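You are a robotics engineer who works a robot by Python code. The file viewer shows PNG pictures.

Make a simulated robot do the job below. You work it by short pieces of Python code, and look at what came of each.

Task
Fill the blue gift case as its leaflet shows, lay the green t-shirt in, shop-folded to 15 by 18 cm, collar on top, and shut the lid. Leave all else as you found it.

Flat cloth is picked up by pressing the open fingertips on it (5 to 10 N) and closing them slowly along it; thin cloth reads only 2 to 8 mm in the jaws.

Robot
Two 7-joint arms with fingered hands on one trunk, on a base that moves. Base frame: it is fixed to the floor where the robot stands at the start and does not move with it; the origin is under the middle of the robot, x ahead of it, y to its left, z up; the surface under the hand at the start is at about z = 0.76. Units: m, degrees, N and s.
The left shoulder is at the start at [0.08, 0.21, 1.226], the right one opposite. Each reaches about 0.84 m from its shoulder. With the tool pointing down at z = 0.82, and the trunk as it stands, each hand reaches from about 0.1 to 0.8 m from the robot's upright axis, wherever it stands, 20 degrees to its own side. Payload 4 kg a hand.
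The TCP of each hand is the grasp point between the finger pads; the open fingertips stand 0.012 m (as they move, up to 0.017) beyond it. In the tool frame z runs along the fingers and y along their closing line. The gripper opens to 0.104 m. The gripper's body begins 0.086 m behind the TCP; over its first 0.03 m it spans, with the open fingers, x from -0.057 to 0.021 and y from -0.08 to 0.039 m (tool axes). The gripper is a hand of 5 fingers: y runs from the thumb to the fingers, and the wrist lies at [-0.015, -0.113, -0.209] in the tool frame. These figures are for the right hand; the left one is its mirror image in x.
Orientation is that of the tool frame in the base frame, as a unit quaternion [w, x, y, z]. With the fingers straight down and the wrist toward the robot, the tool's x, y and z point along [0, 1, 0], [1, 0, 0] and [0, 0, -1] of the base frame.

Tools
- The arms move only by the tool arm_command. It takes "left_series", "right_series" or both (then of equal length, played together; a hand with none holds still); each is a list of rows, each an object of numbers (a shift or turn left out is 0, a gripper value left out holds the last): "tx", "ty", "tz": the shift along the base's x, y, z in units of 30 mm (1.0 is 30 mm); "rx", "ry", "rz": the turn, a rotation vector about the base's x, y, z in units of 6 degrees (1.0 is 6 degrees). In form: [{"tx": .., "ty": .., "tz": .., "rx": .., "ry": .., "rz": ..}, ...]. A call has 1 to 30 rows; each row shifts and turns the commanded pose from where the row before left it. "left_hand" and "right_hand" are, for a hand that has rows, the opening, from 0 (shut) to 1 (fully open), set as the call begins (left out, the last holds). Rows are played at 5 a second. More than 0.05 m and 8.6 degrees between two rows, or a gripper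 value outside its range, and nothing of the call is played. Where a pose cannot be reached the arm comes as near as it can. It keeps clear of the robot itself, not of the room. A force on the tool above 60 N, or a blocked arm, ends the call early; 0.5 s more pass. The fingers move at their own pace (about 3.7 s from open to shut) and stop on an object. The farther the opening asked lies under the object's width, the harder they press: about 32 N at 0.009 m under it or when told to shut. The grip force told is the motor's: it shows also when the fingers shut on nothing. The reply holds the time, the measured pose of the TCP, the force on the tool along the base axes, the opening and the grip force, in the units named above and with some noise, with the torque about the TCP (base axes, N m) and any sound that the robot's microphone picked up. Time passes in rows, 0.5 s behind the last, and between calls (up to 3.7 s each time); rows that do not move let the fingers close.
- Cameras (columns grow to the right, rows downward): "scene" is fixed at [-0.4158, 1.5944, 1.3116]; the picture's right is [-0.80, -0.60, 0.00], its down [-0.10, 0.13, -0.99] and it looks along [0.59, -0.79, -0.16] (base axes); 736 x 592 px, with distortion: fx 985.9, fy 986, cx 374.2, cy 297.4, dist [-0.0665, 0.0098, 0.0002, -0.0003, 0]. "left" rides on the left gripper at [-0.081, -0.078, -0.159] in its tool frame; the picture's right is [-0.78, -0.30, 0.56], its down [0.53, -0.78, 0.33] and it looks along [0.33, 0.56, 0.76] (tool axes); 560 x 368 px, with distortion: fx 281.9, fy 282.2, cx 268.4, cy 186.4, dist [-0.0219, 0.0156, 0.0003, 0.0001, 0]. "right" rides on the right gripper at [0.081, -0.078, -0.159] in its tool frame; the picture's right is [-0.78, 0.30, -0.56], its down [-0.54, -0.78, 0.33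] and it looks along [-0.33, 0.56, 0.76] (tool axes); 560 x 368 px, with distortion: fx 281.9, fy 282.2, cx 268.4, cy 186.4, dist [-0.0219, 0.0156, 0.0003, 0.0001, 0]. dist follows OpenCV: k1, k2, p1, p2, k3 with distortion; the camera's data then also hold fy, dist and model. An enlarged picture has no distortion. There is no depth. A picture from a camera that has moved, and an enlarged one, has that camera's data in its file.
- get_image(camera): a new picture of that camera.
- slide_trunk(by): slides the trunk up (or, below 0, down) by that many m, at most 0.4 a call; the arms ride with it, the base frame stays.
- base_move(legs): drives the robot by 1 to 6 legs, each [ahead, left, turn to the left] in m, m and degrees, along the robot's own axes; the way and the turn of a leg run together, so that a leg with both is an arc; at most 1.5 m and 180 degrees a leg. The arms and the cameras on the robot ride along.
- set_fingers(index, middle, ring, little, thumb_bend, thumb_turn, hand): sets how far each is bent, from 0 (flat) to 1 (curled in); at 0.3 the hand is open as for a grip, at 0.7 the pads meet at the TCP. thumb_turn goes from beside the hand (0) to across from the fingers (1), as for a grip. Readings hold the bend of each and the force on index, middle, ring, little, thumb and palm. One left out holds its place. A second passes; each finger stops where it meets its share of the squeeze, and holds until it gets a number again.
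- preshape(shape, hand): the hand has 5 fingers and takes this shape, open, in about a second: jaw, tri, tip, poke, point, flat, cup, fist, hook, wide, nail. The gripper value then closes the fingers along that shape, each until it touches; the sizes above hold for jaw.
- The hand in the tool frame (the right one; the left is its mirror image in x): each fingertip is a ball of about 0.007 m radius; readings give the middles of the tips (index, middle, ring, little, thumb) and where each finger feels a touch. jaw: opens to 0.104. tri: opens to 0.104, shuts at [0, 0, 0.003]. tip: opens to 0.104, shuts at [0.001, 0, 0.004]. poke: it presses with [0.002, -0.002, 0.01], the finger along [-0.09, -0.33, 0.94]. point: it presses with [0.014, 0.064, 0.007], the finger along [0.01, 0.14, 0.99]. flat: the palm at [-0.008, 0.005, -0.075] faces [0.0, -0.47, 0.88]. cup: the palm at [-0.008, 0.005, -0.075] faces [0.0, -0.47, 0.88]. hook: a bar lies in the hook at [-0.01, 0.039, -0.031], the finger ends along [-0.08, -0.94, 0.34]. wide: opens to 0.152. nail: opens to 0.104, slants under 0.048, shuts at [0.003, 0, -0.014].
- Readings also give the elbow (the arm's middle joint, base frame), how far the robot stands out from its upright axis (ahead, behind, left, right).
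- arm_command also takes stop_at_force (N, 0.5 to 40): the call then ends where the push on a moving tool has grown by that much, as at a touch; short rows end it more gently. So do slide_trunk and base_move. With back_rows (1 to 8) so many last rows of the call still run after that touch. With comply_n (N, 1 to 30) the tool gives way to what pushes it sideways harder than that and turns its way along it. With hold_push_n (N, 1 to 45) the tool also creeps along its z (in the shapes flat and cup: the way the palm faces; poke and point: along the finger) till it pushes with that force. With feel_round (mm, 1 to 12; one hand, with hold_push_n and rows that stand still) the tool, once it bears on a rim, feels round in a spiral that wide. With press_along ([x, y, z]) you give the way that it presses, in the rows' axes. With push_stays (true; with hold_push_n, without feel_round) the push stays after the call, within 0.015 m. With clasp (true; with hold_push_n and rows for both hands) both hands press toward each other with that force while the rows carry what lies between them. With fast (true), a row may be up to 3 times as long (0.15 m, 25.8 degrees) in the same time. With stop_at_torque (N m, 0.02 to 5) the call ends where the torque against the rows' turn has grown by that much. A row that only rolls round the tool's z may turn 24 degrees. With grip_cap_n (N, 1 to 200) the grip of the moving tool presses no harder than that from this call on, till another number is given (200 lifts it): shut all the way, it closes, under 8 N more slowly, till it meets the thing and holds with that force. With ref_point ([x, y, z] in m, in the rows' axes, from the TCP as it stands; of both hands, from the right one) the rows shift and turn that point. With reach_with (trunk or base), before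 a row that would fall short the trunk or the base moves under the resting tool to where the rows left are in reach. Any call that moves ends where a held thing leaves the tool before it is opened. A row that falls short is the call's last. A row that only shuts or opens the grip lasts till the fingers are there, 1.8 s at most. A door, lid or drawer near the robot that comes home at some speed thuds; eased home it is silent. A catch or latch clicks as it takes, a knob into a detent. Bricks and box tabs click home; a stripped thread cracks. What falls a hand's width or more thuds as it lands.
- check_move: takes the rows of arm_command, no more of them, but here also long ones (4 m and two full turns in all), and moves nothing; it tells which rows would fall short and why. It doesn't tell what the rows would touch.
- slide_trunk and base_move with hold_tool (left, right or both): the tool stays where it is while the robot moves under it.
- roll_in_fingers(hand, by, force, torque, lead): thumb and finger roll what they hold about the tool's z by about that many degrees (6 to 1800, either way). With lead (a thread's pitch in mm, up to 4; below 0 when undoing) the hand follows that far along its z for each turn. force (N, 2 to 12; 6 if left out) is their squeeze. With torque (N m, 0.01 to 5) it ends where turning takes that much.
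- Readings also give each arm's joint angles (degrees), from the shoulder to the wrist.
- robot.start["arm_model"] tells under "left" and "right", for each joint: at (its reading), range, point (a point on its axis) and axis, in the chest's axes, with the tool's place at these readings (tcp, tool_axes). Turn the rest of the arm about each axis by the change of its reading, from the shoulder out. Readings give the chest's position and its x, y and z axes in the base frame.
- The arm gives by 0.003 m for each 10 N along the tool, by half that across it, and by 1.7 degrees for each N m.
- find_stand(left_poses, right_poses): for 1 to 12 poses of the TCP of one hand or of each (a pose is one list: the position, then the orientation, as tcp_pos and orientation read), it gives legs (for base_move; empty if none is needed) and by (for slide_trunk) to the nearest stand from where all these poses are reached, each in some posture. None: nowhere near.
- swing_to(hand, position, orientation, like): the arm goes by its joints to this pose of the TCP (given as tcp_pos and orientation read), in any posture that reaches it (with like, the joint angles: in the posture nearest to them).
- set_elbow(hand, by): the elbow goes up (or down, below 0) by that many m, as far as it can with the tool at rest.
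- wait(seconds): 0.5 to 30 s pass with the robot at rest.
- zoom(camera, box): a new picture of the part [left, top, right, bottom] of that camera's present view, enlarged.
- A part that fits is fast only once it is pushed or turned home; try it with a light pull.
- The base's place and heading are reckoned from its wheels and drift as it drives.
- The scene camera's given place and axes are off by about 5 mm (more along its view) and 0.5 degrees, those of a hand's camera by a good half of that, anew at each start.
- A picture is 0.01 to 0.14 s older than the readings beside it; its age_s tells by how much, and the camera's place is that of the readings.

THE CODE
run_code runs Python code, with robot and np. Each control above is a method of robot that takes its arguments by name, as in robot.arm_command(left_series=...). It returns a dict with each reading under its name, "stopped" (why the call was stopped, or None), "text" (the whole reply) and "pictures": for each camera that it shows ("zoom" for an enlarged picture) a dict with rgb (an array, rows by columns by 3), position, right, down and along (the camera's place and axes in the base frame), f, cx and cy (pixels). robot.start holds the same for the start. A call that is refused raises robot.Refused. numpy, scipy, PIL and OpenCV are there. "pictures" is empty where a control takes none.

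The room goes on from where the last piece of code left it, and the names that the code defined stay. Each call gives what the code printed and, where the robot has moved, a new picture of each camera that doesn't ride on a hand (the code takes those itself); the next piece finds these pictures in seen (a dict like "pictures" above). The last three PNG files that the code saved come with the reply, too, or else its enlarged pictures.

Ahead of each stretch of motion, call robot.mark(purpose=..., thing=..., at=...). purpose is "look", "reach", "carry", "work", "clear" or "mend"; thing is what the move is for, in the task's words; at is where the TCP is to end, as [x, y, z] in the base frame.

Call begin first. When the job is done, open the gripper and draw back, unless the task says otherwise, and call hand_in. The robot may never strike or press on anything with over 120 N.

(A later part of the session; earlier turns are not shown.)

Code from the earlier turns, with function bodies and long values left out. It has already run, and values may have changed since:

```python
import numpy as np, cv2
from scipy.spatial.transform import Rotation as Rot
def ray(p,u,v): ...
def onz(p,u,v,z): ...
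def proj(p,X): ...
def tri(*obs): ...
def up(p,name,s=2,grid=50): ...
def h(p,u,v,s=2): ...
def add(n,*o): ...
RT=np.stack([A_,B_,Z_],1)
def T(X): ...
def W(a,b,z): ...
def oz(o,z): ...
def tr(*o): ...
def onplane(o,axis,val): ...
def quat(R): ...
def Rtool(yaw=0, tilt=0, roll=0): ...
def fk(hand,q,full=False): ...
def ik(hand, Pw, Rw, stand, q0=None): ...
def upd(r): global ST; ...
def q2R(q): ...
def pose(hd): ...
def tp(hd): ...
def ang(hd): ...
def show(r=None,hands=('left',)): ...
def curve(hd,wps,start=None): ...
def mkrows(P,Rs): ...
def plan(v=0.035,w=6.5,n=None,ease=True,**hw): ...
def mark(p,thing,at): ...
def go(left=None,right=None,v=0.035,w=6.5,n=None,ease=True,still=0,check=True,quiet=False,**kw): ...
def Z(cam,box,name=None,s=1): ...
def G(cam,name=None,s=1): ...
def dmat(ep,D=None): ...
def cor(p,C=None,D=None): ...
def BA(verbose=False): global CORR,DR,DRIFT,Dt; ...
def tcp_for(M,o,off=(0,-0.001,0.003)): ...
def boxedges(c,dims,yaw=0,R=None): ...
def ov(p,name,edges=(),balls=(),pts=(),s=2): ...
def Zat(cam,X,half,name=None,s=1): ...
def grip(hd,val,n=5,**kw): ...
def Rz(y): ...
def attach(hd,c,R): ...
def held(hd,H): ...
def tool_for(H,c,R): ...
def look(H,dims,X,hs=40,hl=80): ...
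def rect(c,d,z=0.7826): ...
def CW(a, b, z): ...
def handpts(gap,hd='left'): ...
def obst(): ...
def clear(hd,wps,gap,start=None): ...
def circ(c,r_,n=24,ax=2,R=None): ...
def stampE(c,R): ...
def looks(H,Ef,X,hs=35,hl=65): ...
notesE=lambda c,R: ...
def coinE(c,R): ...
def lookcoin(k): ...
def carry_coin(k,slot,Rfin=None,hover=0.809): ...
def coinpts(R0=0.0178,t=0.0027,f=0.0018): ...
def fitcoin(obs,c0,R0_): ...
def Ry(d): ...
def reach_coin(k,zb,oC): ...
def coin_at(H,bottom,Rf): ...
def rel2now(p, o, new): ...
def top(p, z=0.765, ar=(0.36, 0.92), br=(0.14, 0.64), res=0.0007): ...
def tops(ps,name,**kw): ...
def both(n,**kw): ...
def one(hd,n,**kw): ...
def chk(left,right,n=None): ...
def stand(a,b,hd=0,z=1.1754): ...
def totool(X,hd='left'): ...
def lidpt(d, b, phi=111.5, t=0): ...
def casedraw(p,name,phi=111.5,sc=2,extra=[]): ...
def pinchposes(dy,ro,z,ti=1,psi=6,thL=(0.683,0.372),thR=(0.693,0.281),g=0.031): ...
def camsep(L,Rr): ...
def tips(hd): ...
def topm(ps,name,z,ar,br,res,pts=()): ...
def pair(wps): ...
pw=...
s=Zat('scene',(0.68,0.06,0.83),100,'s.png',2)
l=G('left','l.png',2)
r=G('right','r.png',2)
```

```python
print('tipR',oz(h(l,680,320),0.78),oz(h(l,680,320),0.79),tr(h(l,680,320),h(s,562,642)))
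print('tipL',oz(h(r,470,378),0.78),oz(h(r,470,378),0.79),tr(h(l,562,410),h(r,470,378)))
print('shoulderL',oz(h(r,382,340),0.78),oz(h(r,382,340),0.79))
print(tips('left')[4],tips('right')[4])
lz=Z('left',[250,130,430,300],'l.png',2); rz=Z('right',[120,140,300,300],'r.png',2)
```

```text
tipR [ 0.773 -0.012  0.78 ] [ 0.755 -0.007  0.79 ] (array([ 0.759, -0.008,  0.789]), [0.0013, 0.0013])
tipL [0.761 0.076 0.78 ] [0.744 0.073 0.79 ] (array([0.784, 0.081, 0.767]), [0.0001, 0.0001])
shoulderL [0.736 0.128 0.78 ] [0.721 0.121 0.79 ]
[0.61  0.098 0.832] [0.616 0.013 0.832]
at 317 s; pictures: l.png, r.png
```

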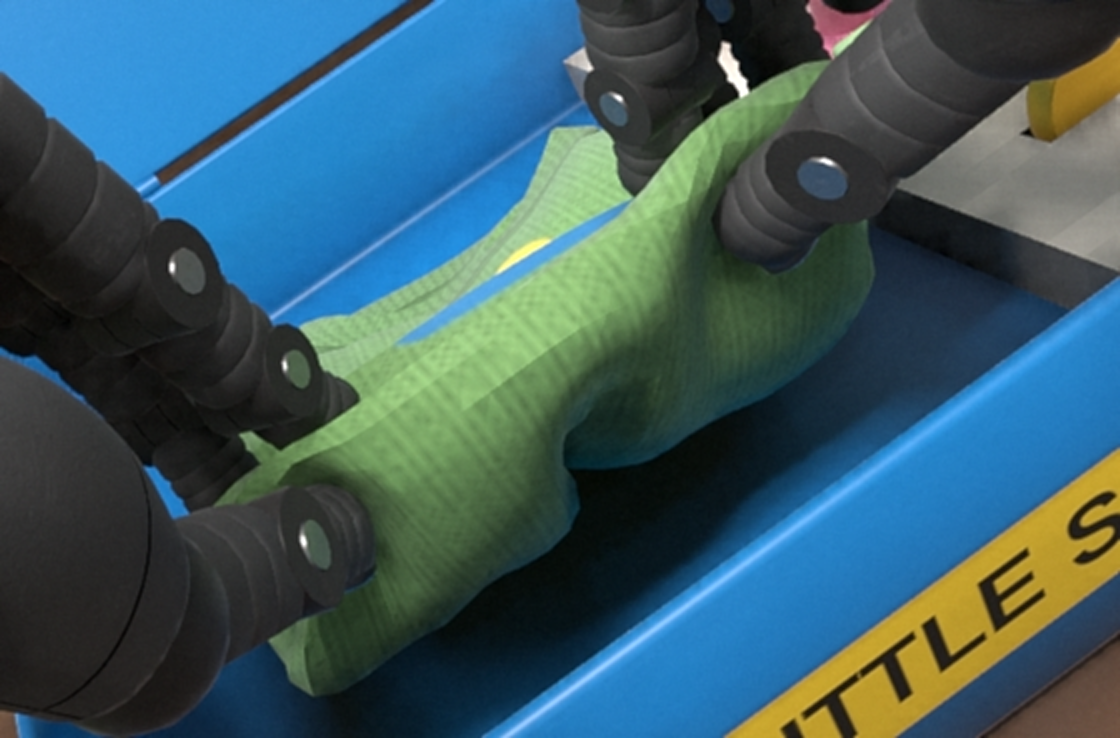

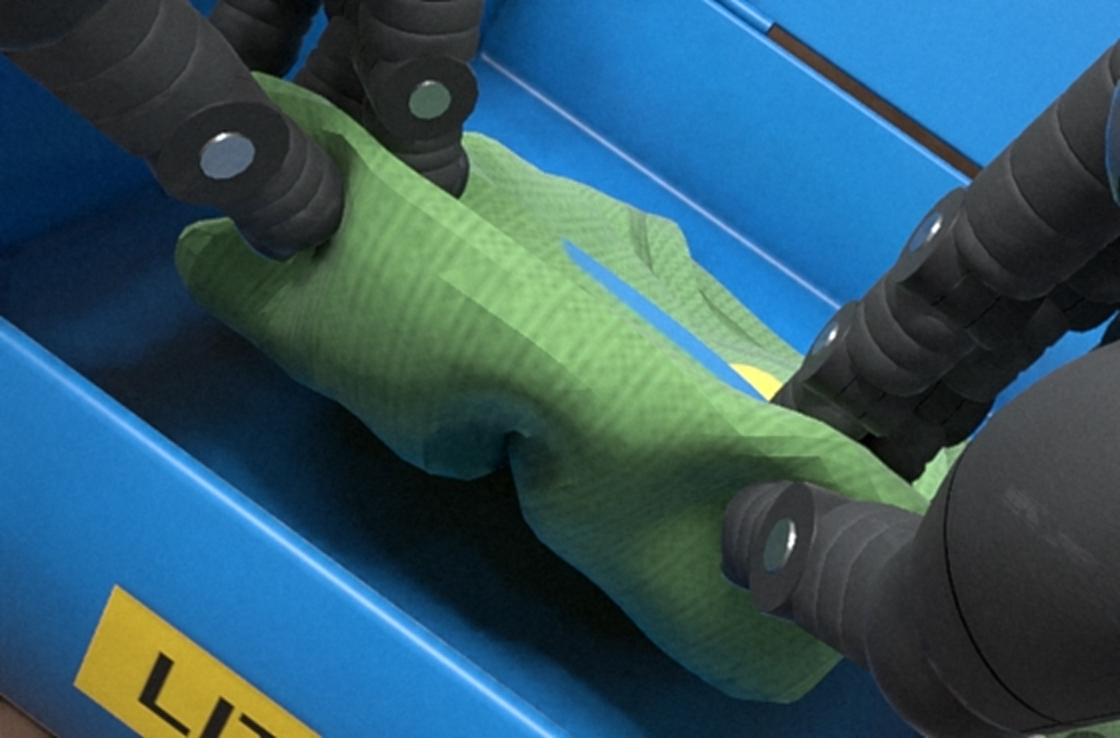

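```python
mark('clear','green t-shirt',(0.60,0.17,0.92))
r_=go(**pair([((0.631,0.057,0.838),2.3,0.086,15,27,11)]),n=6,left_hand=0.36,right_hand=0.36)
s=Zat('scene',(0.68,0.06,0.83),100,'s.png',2); l=G('left','l.png',2); r=G('right','r.png',2)
```

```text
t 319.0 stopped: None
left tcp [0.63  0.102 0.838] ang [-12.7  26.9 -11.1] F [ 0.1 -0.2 -2. ] gap 0.0384 grip 0.1 ff [0.0, 0.1, 0.0, 0.0, 0.1, 0.0] q [-3.7, 9.4, -22.8, 95.3, -2.8, -39.4, 18.0]
right tcp [0.633 0.013 0.838] ang [17.1 27.  10.8] F [ 2.8 -0.5 -0.5] gap 0.0386 grip 0.1 ff [0.0, 0.0, 0.0, 0.1, 0.1, 0.1] q [33.1, 7.1, -36.5, 98.5, 33.6, -44.9, -21.0]
  | left joints allow a turn about the tool's z of: [220.0, -190.0]
  | right joints allow a turn about the tool's z of: [140.0, -200.0]
at 319 s; pictures: scene, s.png, l.png, r.png
```

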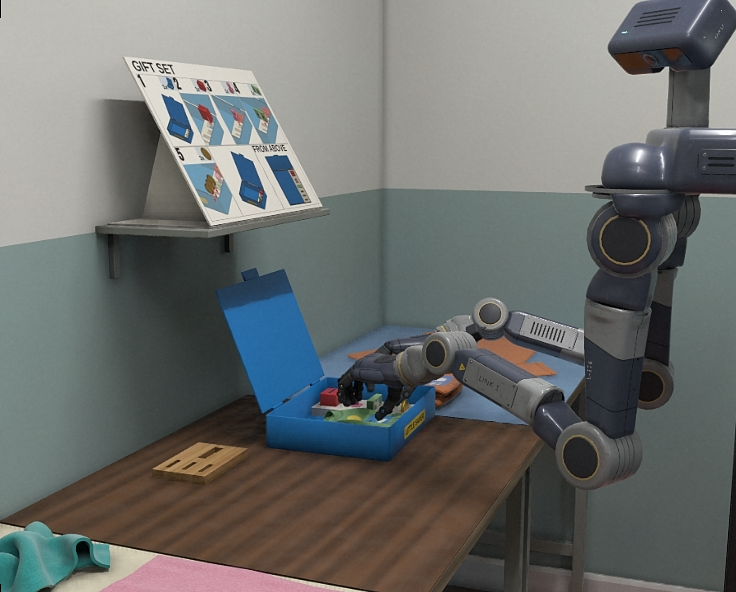

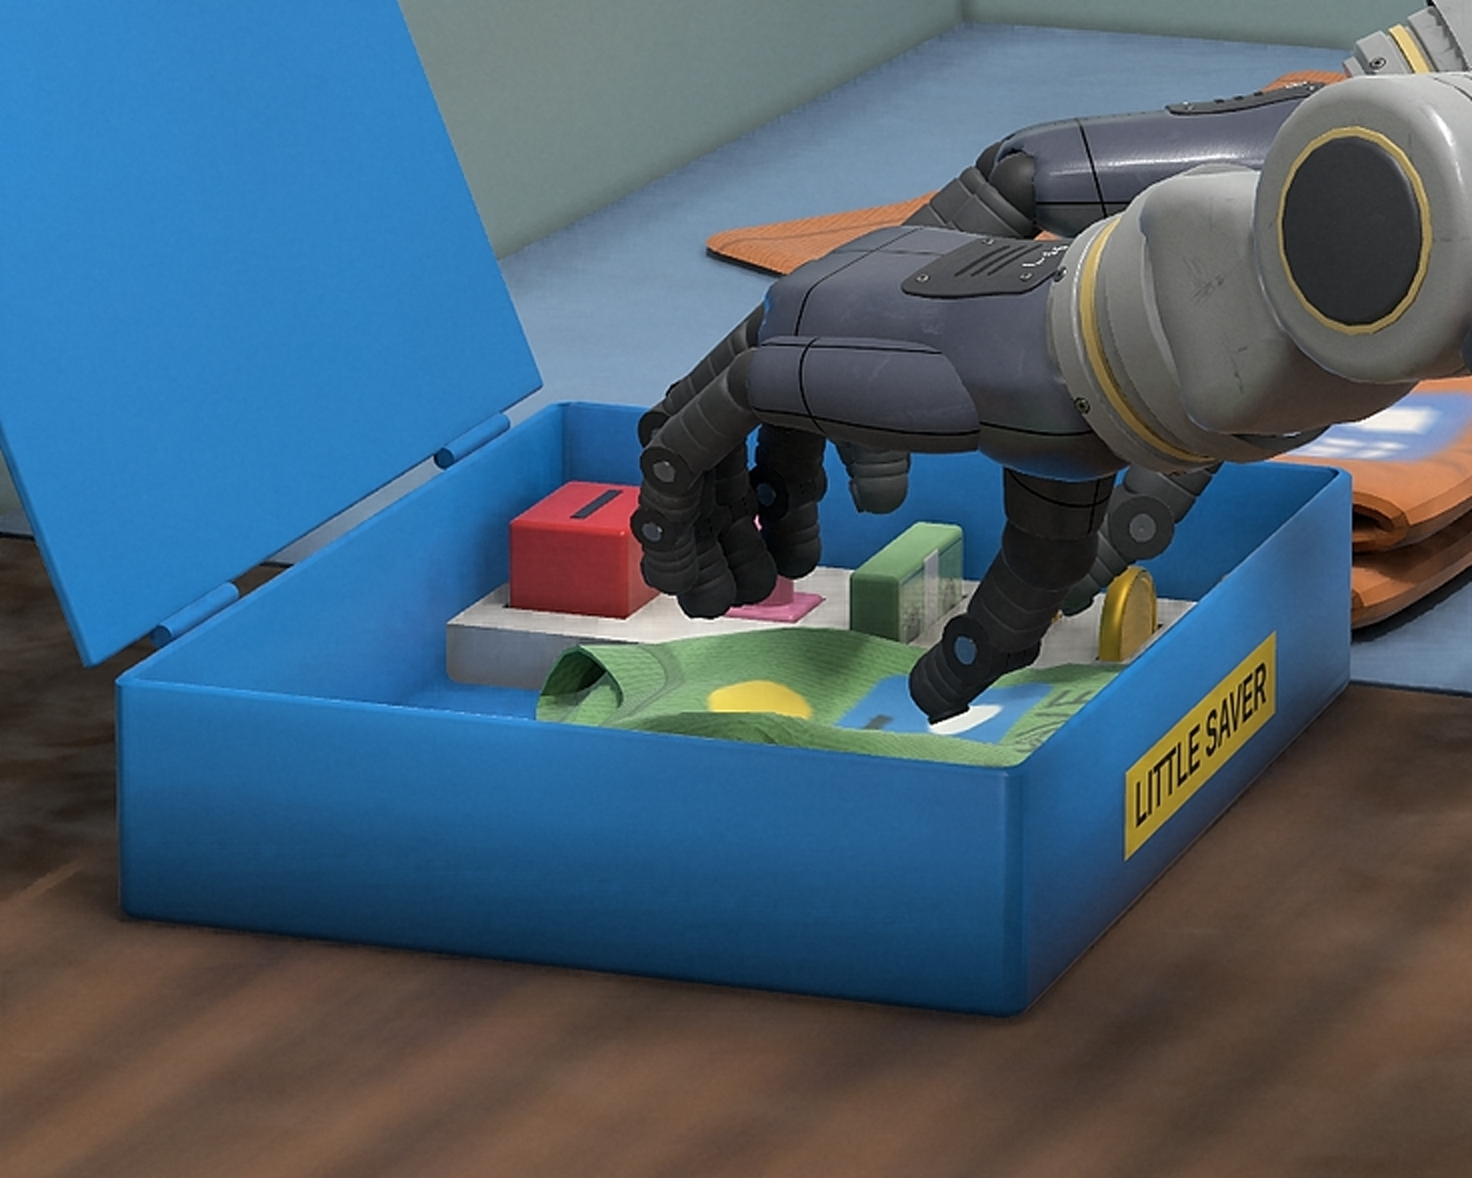

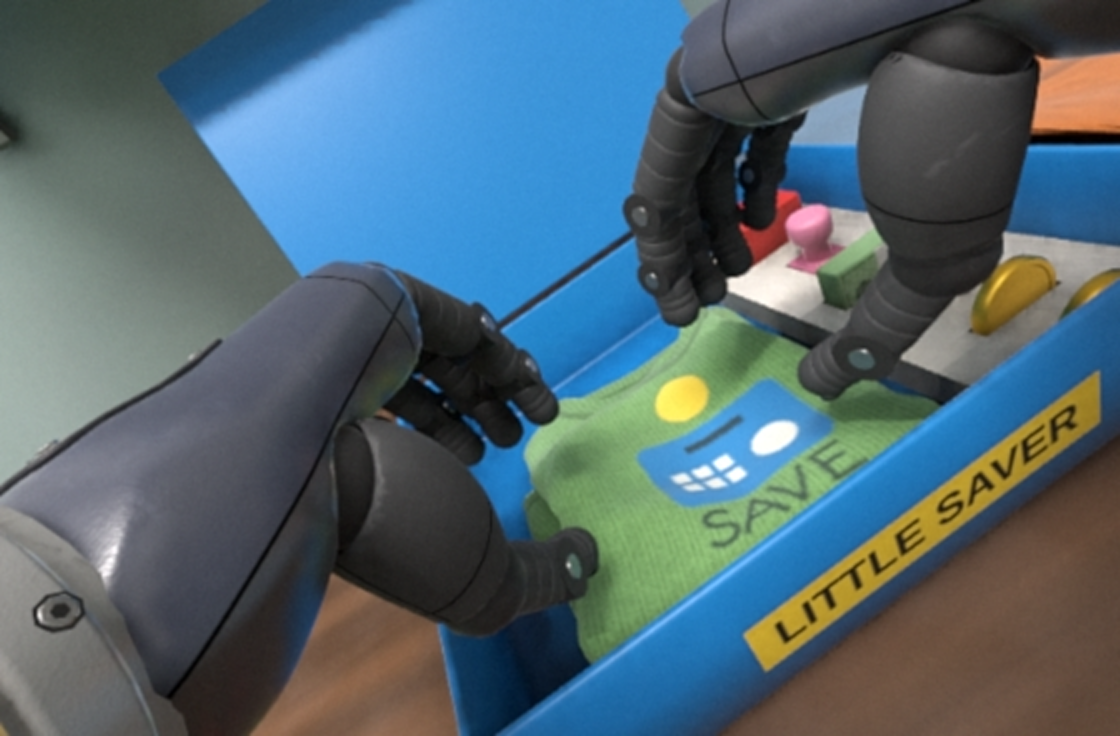

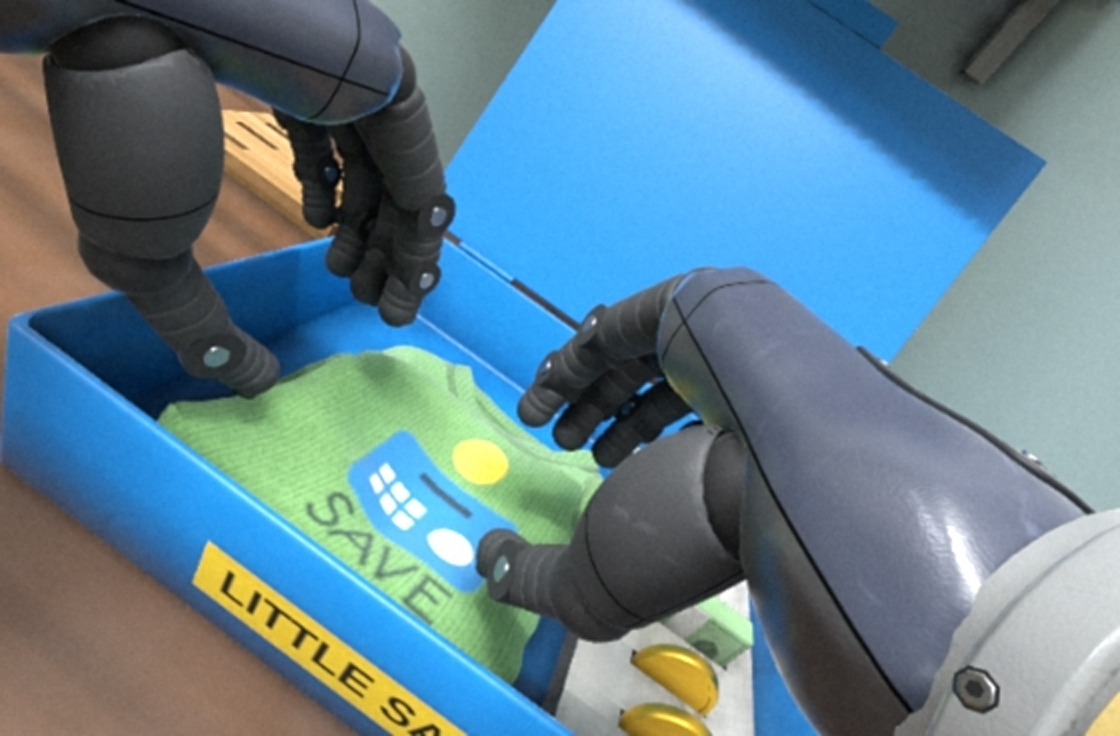

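```python
cpos=np.array([-0.081,-0.078,-0.159]); cr=np.array([-0.78,-0.30,0.56]); cd=np.array([0.53,-0.78,0.33]); ca=np.array([0.33,0.56,0.76])
mask=np.zeros((736,1120),np.uint8); cv2.fillPoly(mask,[np.array([(0,470),(320,250),(420,265),(575,390),(615,560),(520,660),(330,736),(0,736)])],1)
pts=np.array([(a,b,0.785) for a in np.linspace(0.582,0.775,5) for b in np.linspace(-0.035,0.135,5)])
best=[]; R0=Rtool(-12.7,27,-11); P0=np.array([0.63,0.102,0.838])
hp,hr=handpts(0.04,'left')
for yaw in range(-75,-5,10):
 for ti in (-5,5,15,25):
  for ro in (-30,-20,-10,0):
    R=RT.T@Rtool(yaw,ti,ro); rot=np.degrees(Rot.from_matrix(Rtool(yaw,ti,ro)@R0.T).magnitude())
    for a in np.arange(0.56,0.76,0.03):
     for b in (0.21,0.24,0.27):
      for z in (0.88,0.92,0.96):
        P=np.array([a,b,z]); C=P+R@cpos
        if C[0]<0.565: continue
        H=P+hp@R.T
        if ((H[:,1]-hr)<0.185).any(): continue
        d=(pts-C)@R; al=d@ca
        if (al<0.05).any(): continue
        u=(268.4+282*(d@cr)/al)*2; v=(186.4+282*(d@cd)/al)*2
        if u.min()<10 or u.max()>1110 or v.min()<10 or v.max()>726: continue
        occ=mask[v.astype(int),u.astype(int)].sum()
        best.append((occ*10+rot+200*np.linalg.norm(P-P0),occ,round(rot),yaw,ti,ro,P.round(2),C.round(2)))
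best.sort(key=lambda x:x[0])
for b_ in best[:8]: print(b_)
print('tab',[onplane(o_,1,0) for o_ in []])
```

```text
(np.float64(54.736392148763464), np.uint64(0), 29, -15, 5, -30, array([0.68, 0.21, 0.88]), array([0.59, 0.24, 1.05]))
(np.float64(56.73597020771957), np.uint64(0), 28, -25, 5, -20, array([0.68, 0.21, 0.92]), array([0.59, 0.23, 1.09]))
(np.float64(58.40051887013333), np.uint64(0), 29, -15, 5, -30, array([0.68, 0.21, 0.92]), array([0.59, 0.24, 1.09]))
(np.float64(59.18715181545175), np.uint64(0), 29, -25, 15, -30, array([0.68, 0.24, 0.88]), array([0.57, 0.3 , 1.03]))
(np.float64(59.472891543840454), np.uint64(0), 36, -25, -5, -20, array([0.65, 0.21, 0.88]), array([0.58, 0.22, 1.06]))
(np.float64(59.91735644295486), np.uint64(0), 29, -35, 15, -20, array([0.68, 0.24, 0.88]), array([0.57, 0.29, 1.03]))
(np.float64(60.87185143997159), np.uint64(0), 29, -35, 15, -20, array([0.71, 0.21, 0.92]), array([0.6 , 0.26, 1.07]))
(np.float64(60.90231807967064), np.uint64(0), 37, -15, -5, -30, array([0.65, 0.21, 0.88]), array([0.59, 0.24, 1.06]))
tab []
at 319 s; pictures: none, as the robot has not moved
```

```python
mark('clear','green t-shirt',(0.68,0.225,0.91))
r_=go(left=[((0.638,0.125,0.885),(-16,21,-14)),((0.68,0.225,0.915),(-25,5,-22))],right=[((0.648,0.010,0.885),(14,30,8)),((0.71,0.008,0.945),(8,35,3))],v=0.028)
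s=Zat('scene',(0.68,0.06,0.83),100,'s.png',2); l=G('left','l.png',2); r=G('right','r.png',2)
```

```text
t 321.3 stopped: None
left tcp [0.68  0.226 0.916] ang [-24.9   5.  -21.7] F [-1.2 -0.6 -3. ] gap 0.0384 grip 0.0 ff [0.1, 0.1, 0.0, 0.1, 0.0, 0.1] q [15.0, 41.4, -15.4, 78.1, 43.6, -83.2, -9.9]
right tcp [0.711 0.009 0.945] ang [ 7.8 34.9  3.2] F [ 0.9 -2.1 -0.6] gap 0.0386 grip 0.2 ff [0.0, 0.0, 0.0, 0.0, 0.0, 0.0] q [19.7, 24.1, -35.6, 98.9, 1.9, -46.9, 15.4]
  | left joints allow a turn about the tool's z of: [80.0, -100.0]
  | right joints allow a turn about the tool's z of: [190.0, -210.0]
at 321 s; pictures: scene, s.png, l.png, r.png
```

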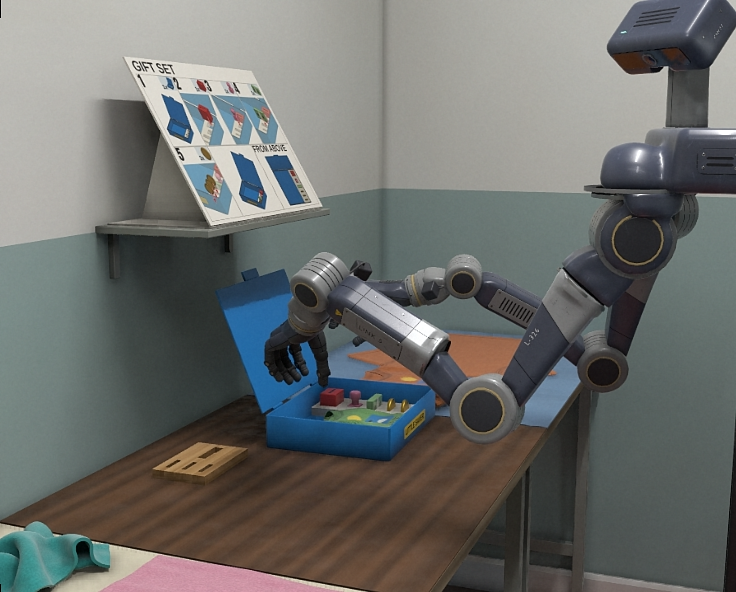

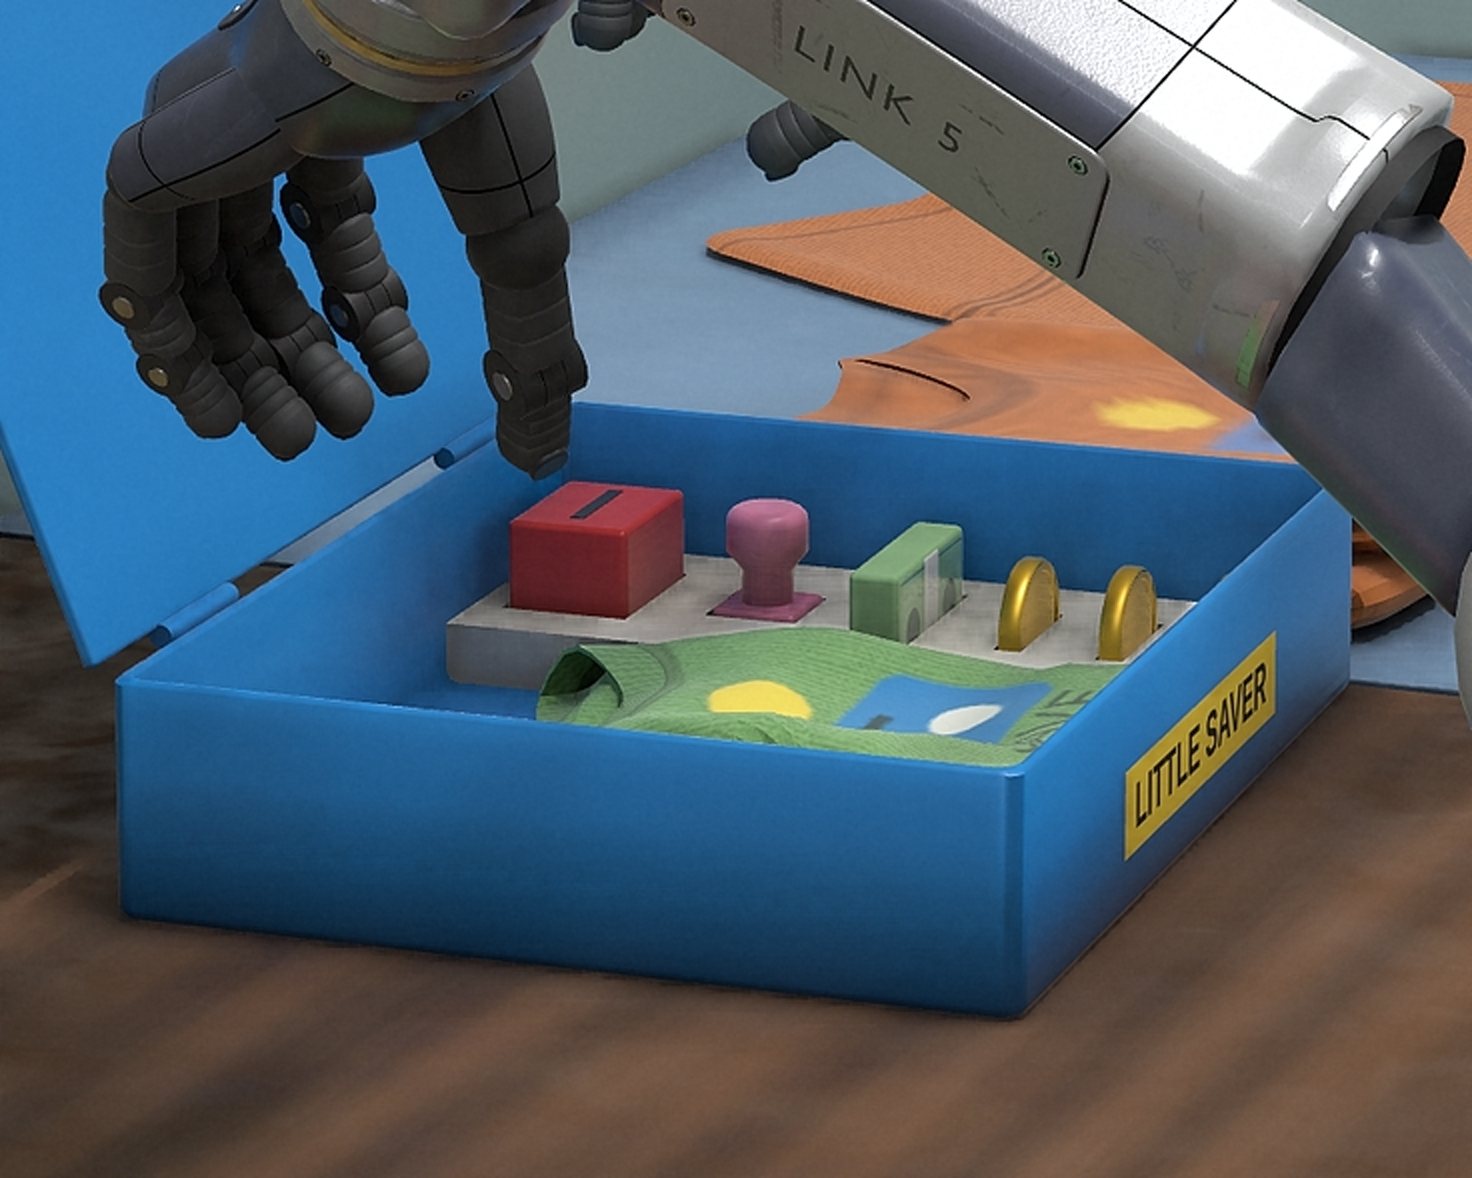

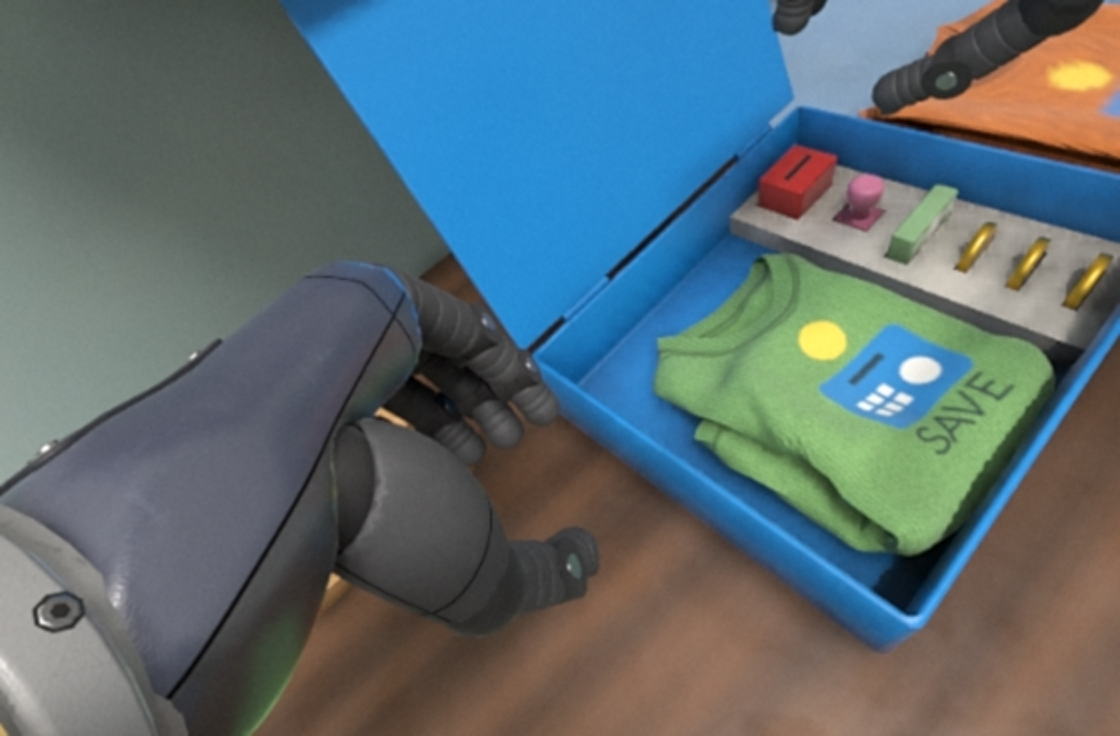

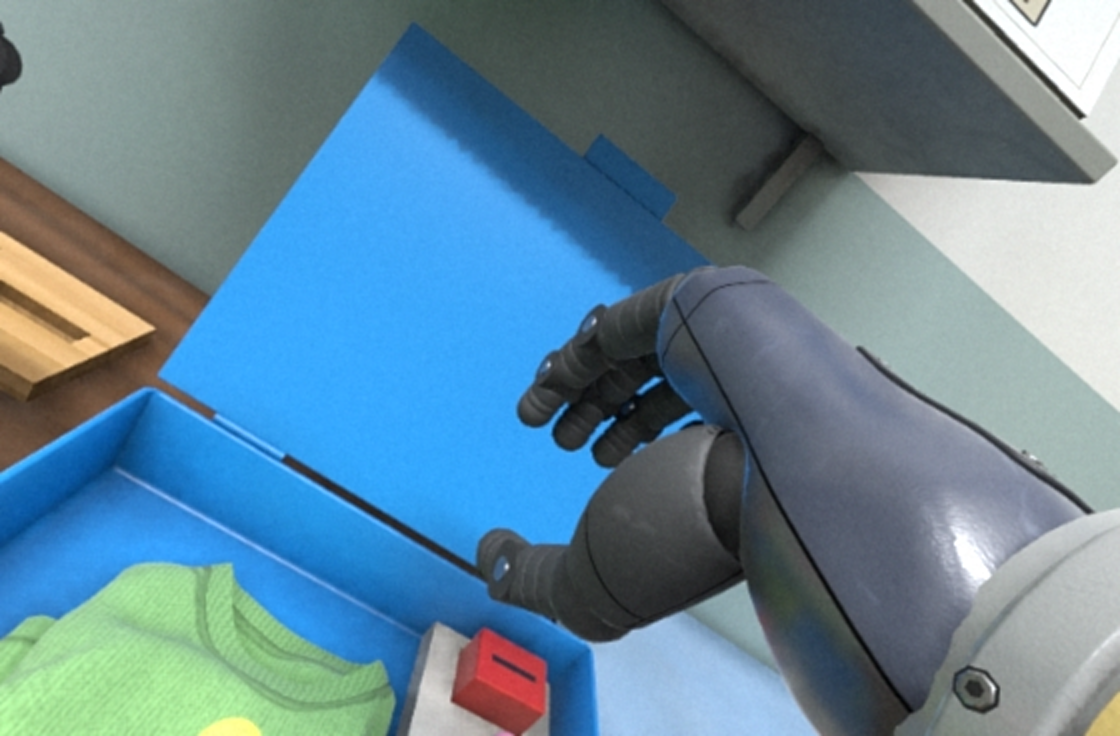

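```python
lz=Z('left',[300,85,560,300],'l.png',2)
tops([lz],'t.png',z=0.782,ar=(0.56,0.82),br=(-0.08,0.18),res=0.0003)
print('tipR',tr(h(l,762,258),h(r,381,660),h(s,562,642)),'tipL',tr(h(l,658,340),h(r,231,564)))
print('yellow',tr(h(l,822,340),h(s,760,700)),'white',tr(h(l,921,370),h(s,966,720)))
print('hemL',tr(h(l,697,432),h(r,35,617)))
print('print corners',tr(h(l,890,324),h(s,880,678)),tr(h(l,973,364),h(s,1052,685)))
```

```text
tipR (array([ 0.757, -0.008,  0.788]), [0.0021, 0.0022, 0.0029]) tipL (array([0.777, 0.081, 0.769]), [0.0, 0.0])
yellow (array([0.684, 0.038, 0.795]), [0.0002, 0.0002]) white (array([0.634, 0.023, 0.791]), [0.0004, 0.0004])
hemL (array([0.705, 0.125, 0.777]), [0.0009, 0.0009])
print corners (array([0.663, 0.007, 0.795]), [0.0013, 0.0013]) (array([0.616, 0.011, 0.799]), [0.0002, 0.0002])
at 321 s; pictures: l.png, t.png
```

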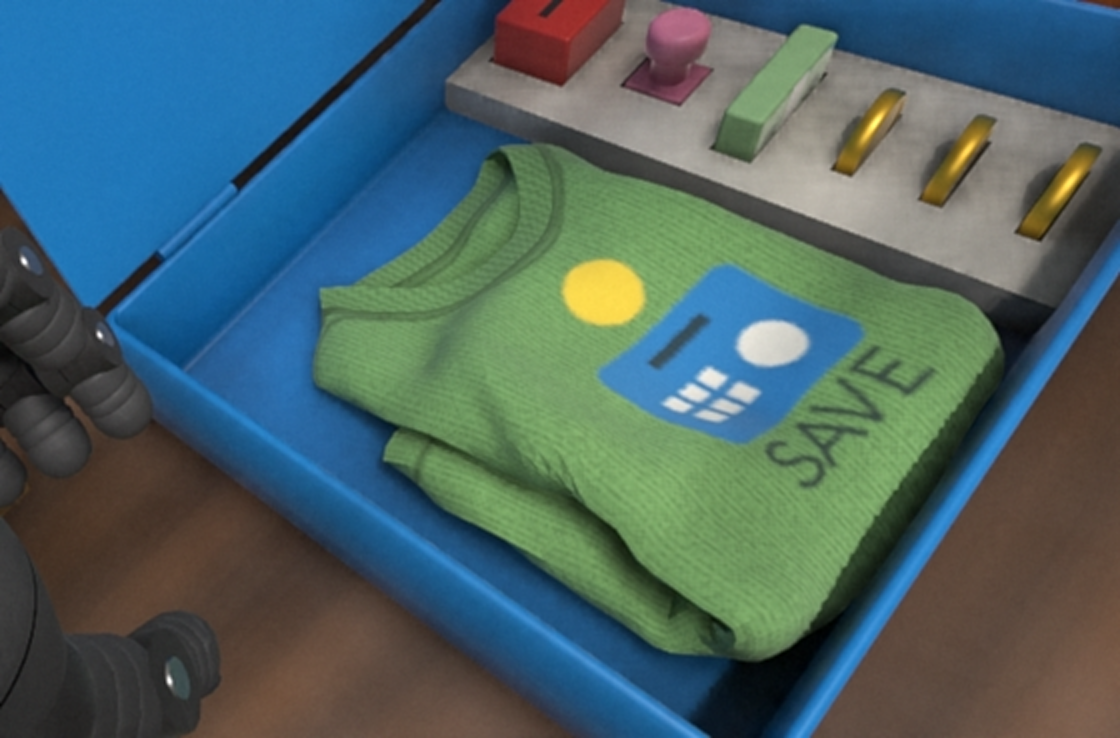

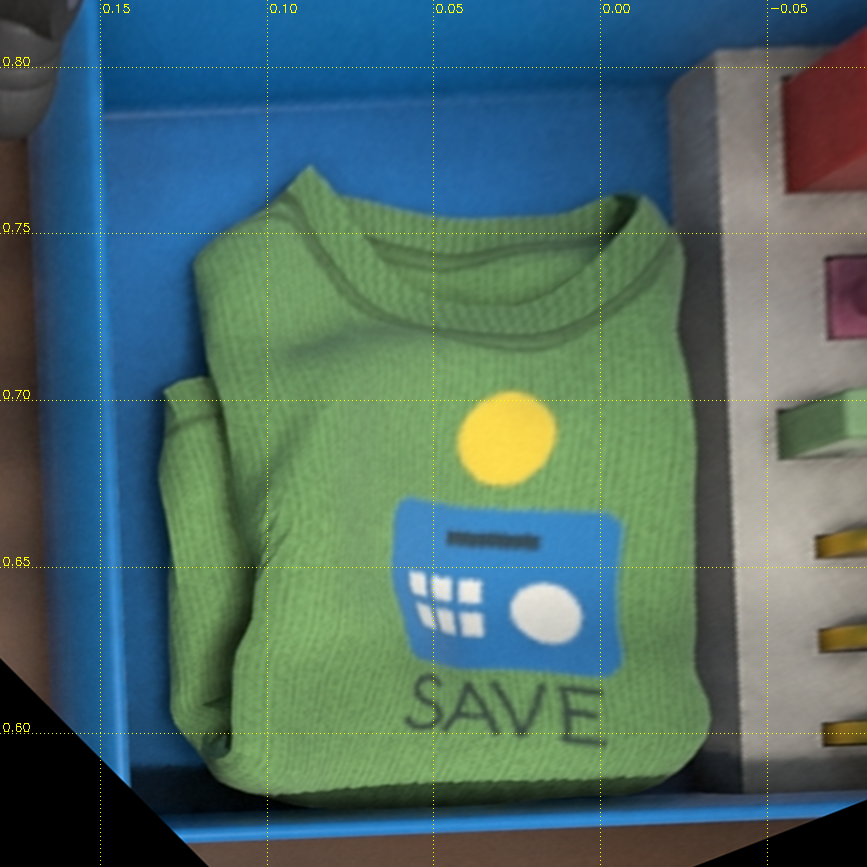

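```python
mark('reach','green t-shirt',(0.749,0.097,0.779))
wp=[((0.738,0.075,0.87),(8,20,9)),((0.749,0.097,0.805),(8,12,12)),((0.749,0.097,0.7795),(8,12,12))]
print(clear('right',wp,0.0))
for p_,an in wp: print(np.array(p_)+RT.T@Rtool(*an)@np.array([0.081,-0.078,-0.159]))
print(tips('left'))
r_=go(right=wp,v=0.018,right_hand=0.05)
print(tips('right'))
s=Zat('scene',(0.70,0.06,0.83),100,'s.png',2); l=G('left','l.png',2); r=G('right','r.png',2)
```

```text
{'lid': (0.018, 0.93, 26), 'shelf': (0.145, 0.05, 17), 'wall': (0.219, 1.0, 26), 'rim': (0.013, 1.0, 26)}
[0.6   0.111 1.003]
[0.632 0.127 0.957]
[0.632 0.127 0.932]
[[0.7   0.209 0.916]
 [0.708 0.222 0.911]
 [0.714 0.237 0.906]
 [0.725 0.255 0.913]
 [0.655 0.237 0.91 ]]
t 324.4 stopped: None
right tcp [0.749 0.097 0.78 ] ang [ 8.2 12.4 11.8] F [-0.1 -2.7  3.9] gap 0.0062 grip 0.0 ff [0.1, 0.0, 0.0, 0.0, 0.0, 0.1] q [3.3, 37.4, -34.0, 59.3, 13.8, -41.1, 22.7]
  | right joints allow a turn about the tool's z of: [90.0, -70.0]
[[0.758 0.105 0.779]
 [0.762 0.09  0.776]
 [0.764 0.073 0.777]
 [0.767 0.054 0.786]
 [0.739 0.096 0.775]]
at 324 s; pictures: scene, s.png, l.png, r.png
```

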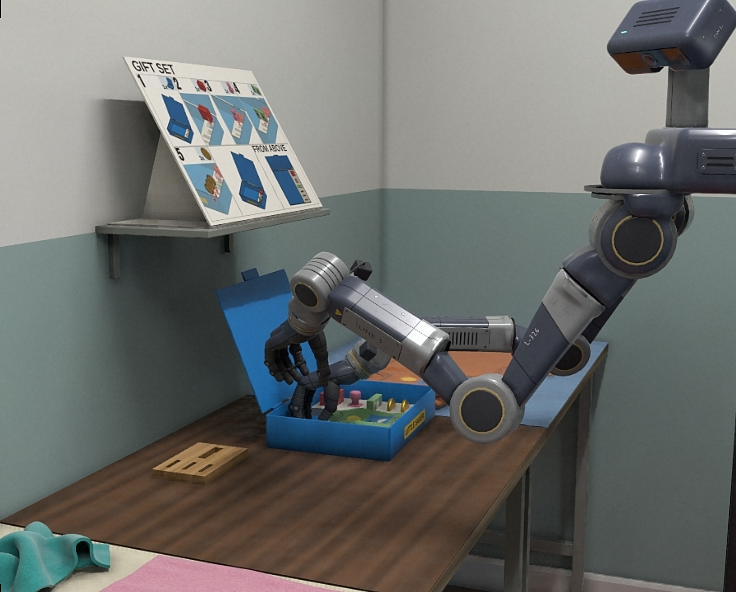

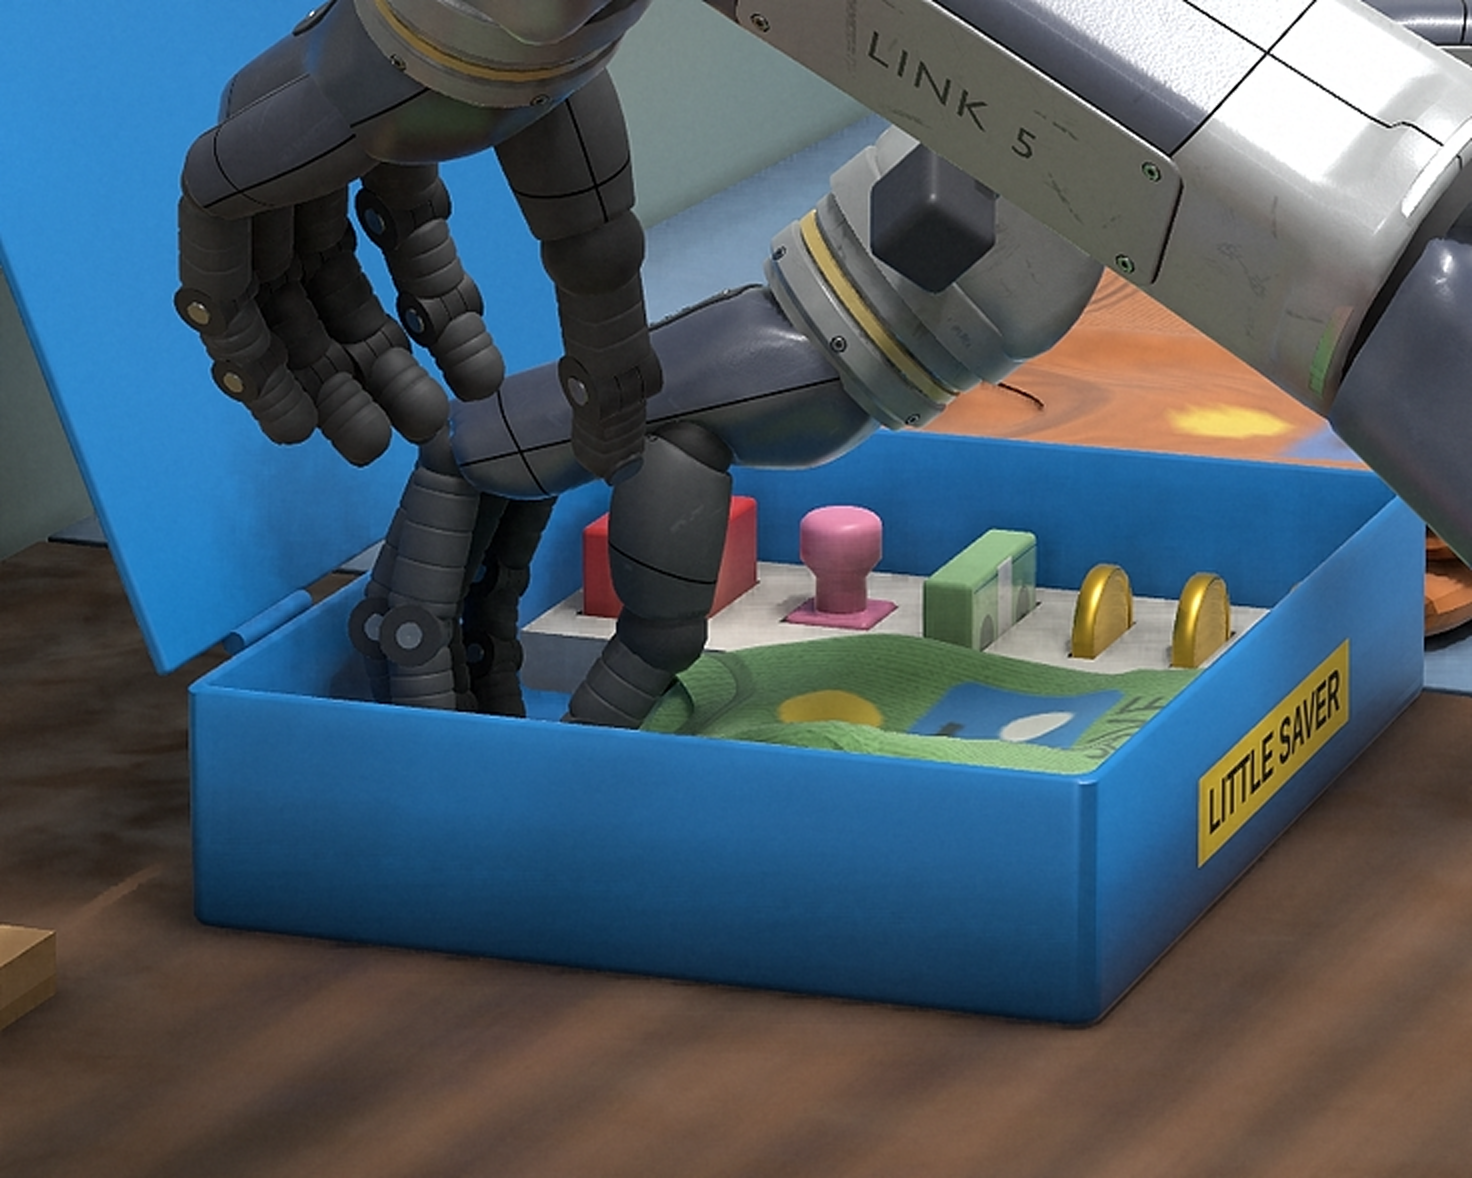

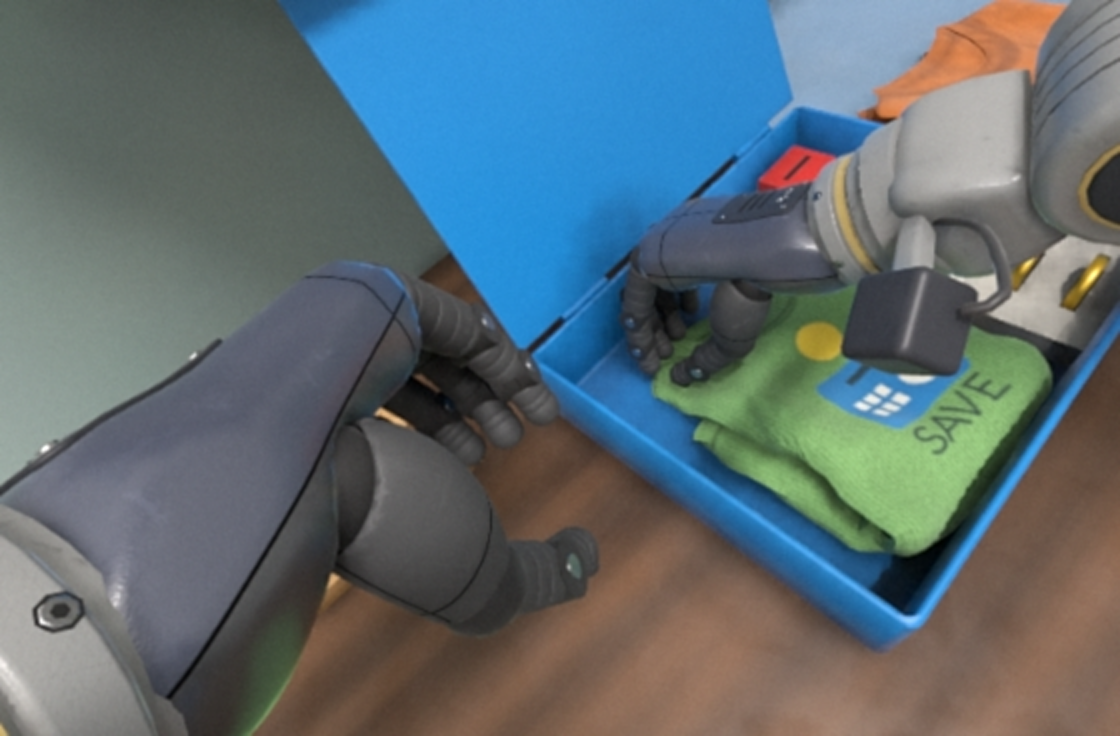

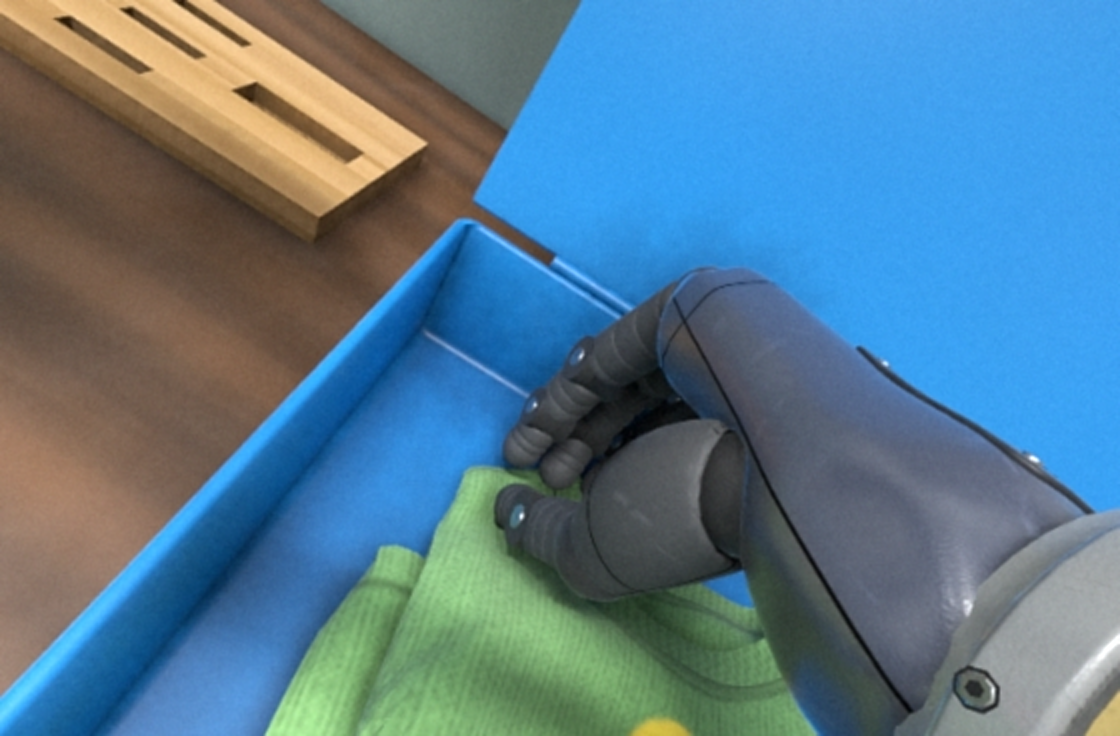

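```python
mark('work','green t-shirt',(0.730,0.099,0.78))
r_=go(right=[((0.730,0.099,0.780),(8,12,12))],n=5)
r=G('right','r.png',2)
mark('clear','green t-shirt',(0.74,0.0,0.955))
r_=go(right=[((0.729,0.097,0.815),(8,14,11)),((0.728,0.06,0.885),(6,28,6)),((0.745,0.012,0.96),(3,40,2))],v=0.025,right_hand=0.45)
s=Zat('scene',(0.68,0.06,0.83),100,'s.png',2); l=G('left'); lz=Z('left',[300,85,560,300],'l.png',2); r=G('right')
tops([lz],'t.png',z=0.782,ar=(0.56,0.82),br=(-0.08,0.18),res=0.0003)
```

```text
t 325.9 stopped: None
right tcp [0.73  0.099 0.78 ] ang [ 8.  11.8 12.1] F [ 3.2 -0.9  2.2] gap 0.006 grip 0.1 ff [0.1, 0.1, 0.0, 0.1, 0.0, 0.0] q [5.2, 34.5, -35.9, 64.6, 12.6, -43.6, 24.4]
  | right joints allow a turn about the tool's z of: [100.0, -80.0]
t 328.6 stopped: None
right tcp [0.745 0.013 0.96 ] ang [ 3.  39.7  2.3] F [ 1.8 -2.1 -0.8] gap 0.0469 grip 0.0 ff [0.1, 0.0, 0.0, 0.0, 0.1, 0.0] q [13.4, 28.1, -33.5, 92.7, -11.5, -43.2, 27.7]
  | right joints allow a turn about the tool's z of: [180.0, -220.0]
at 329 s; pictures: scene, s.png, l.png, t.png
```

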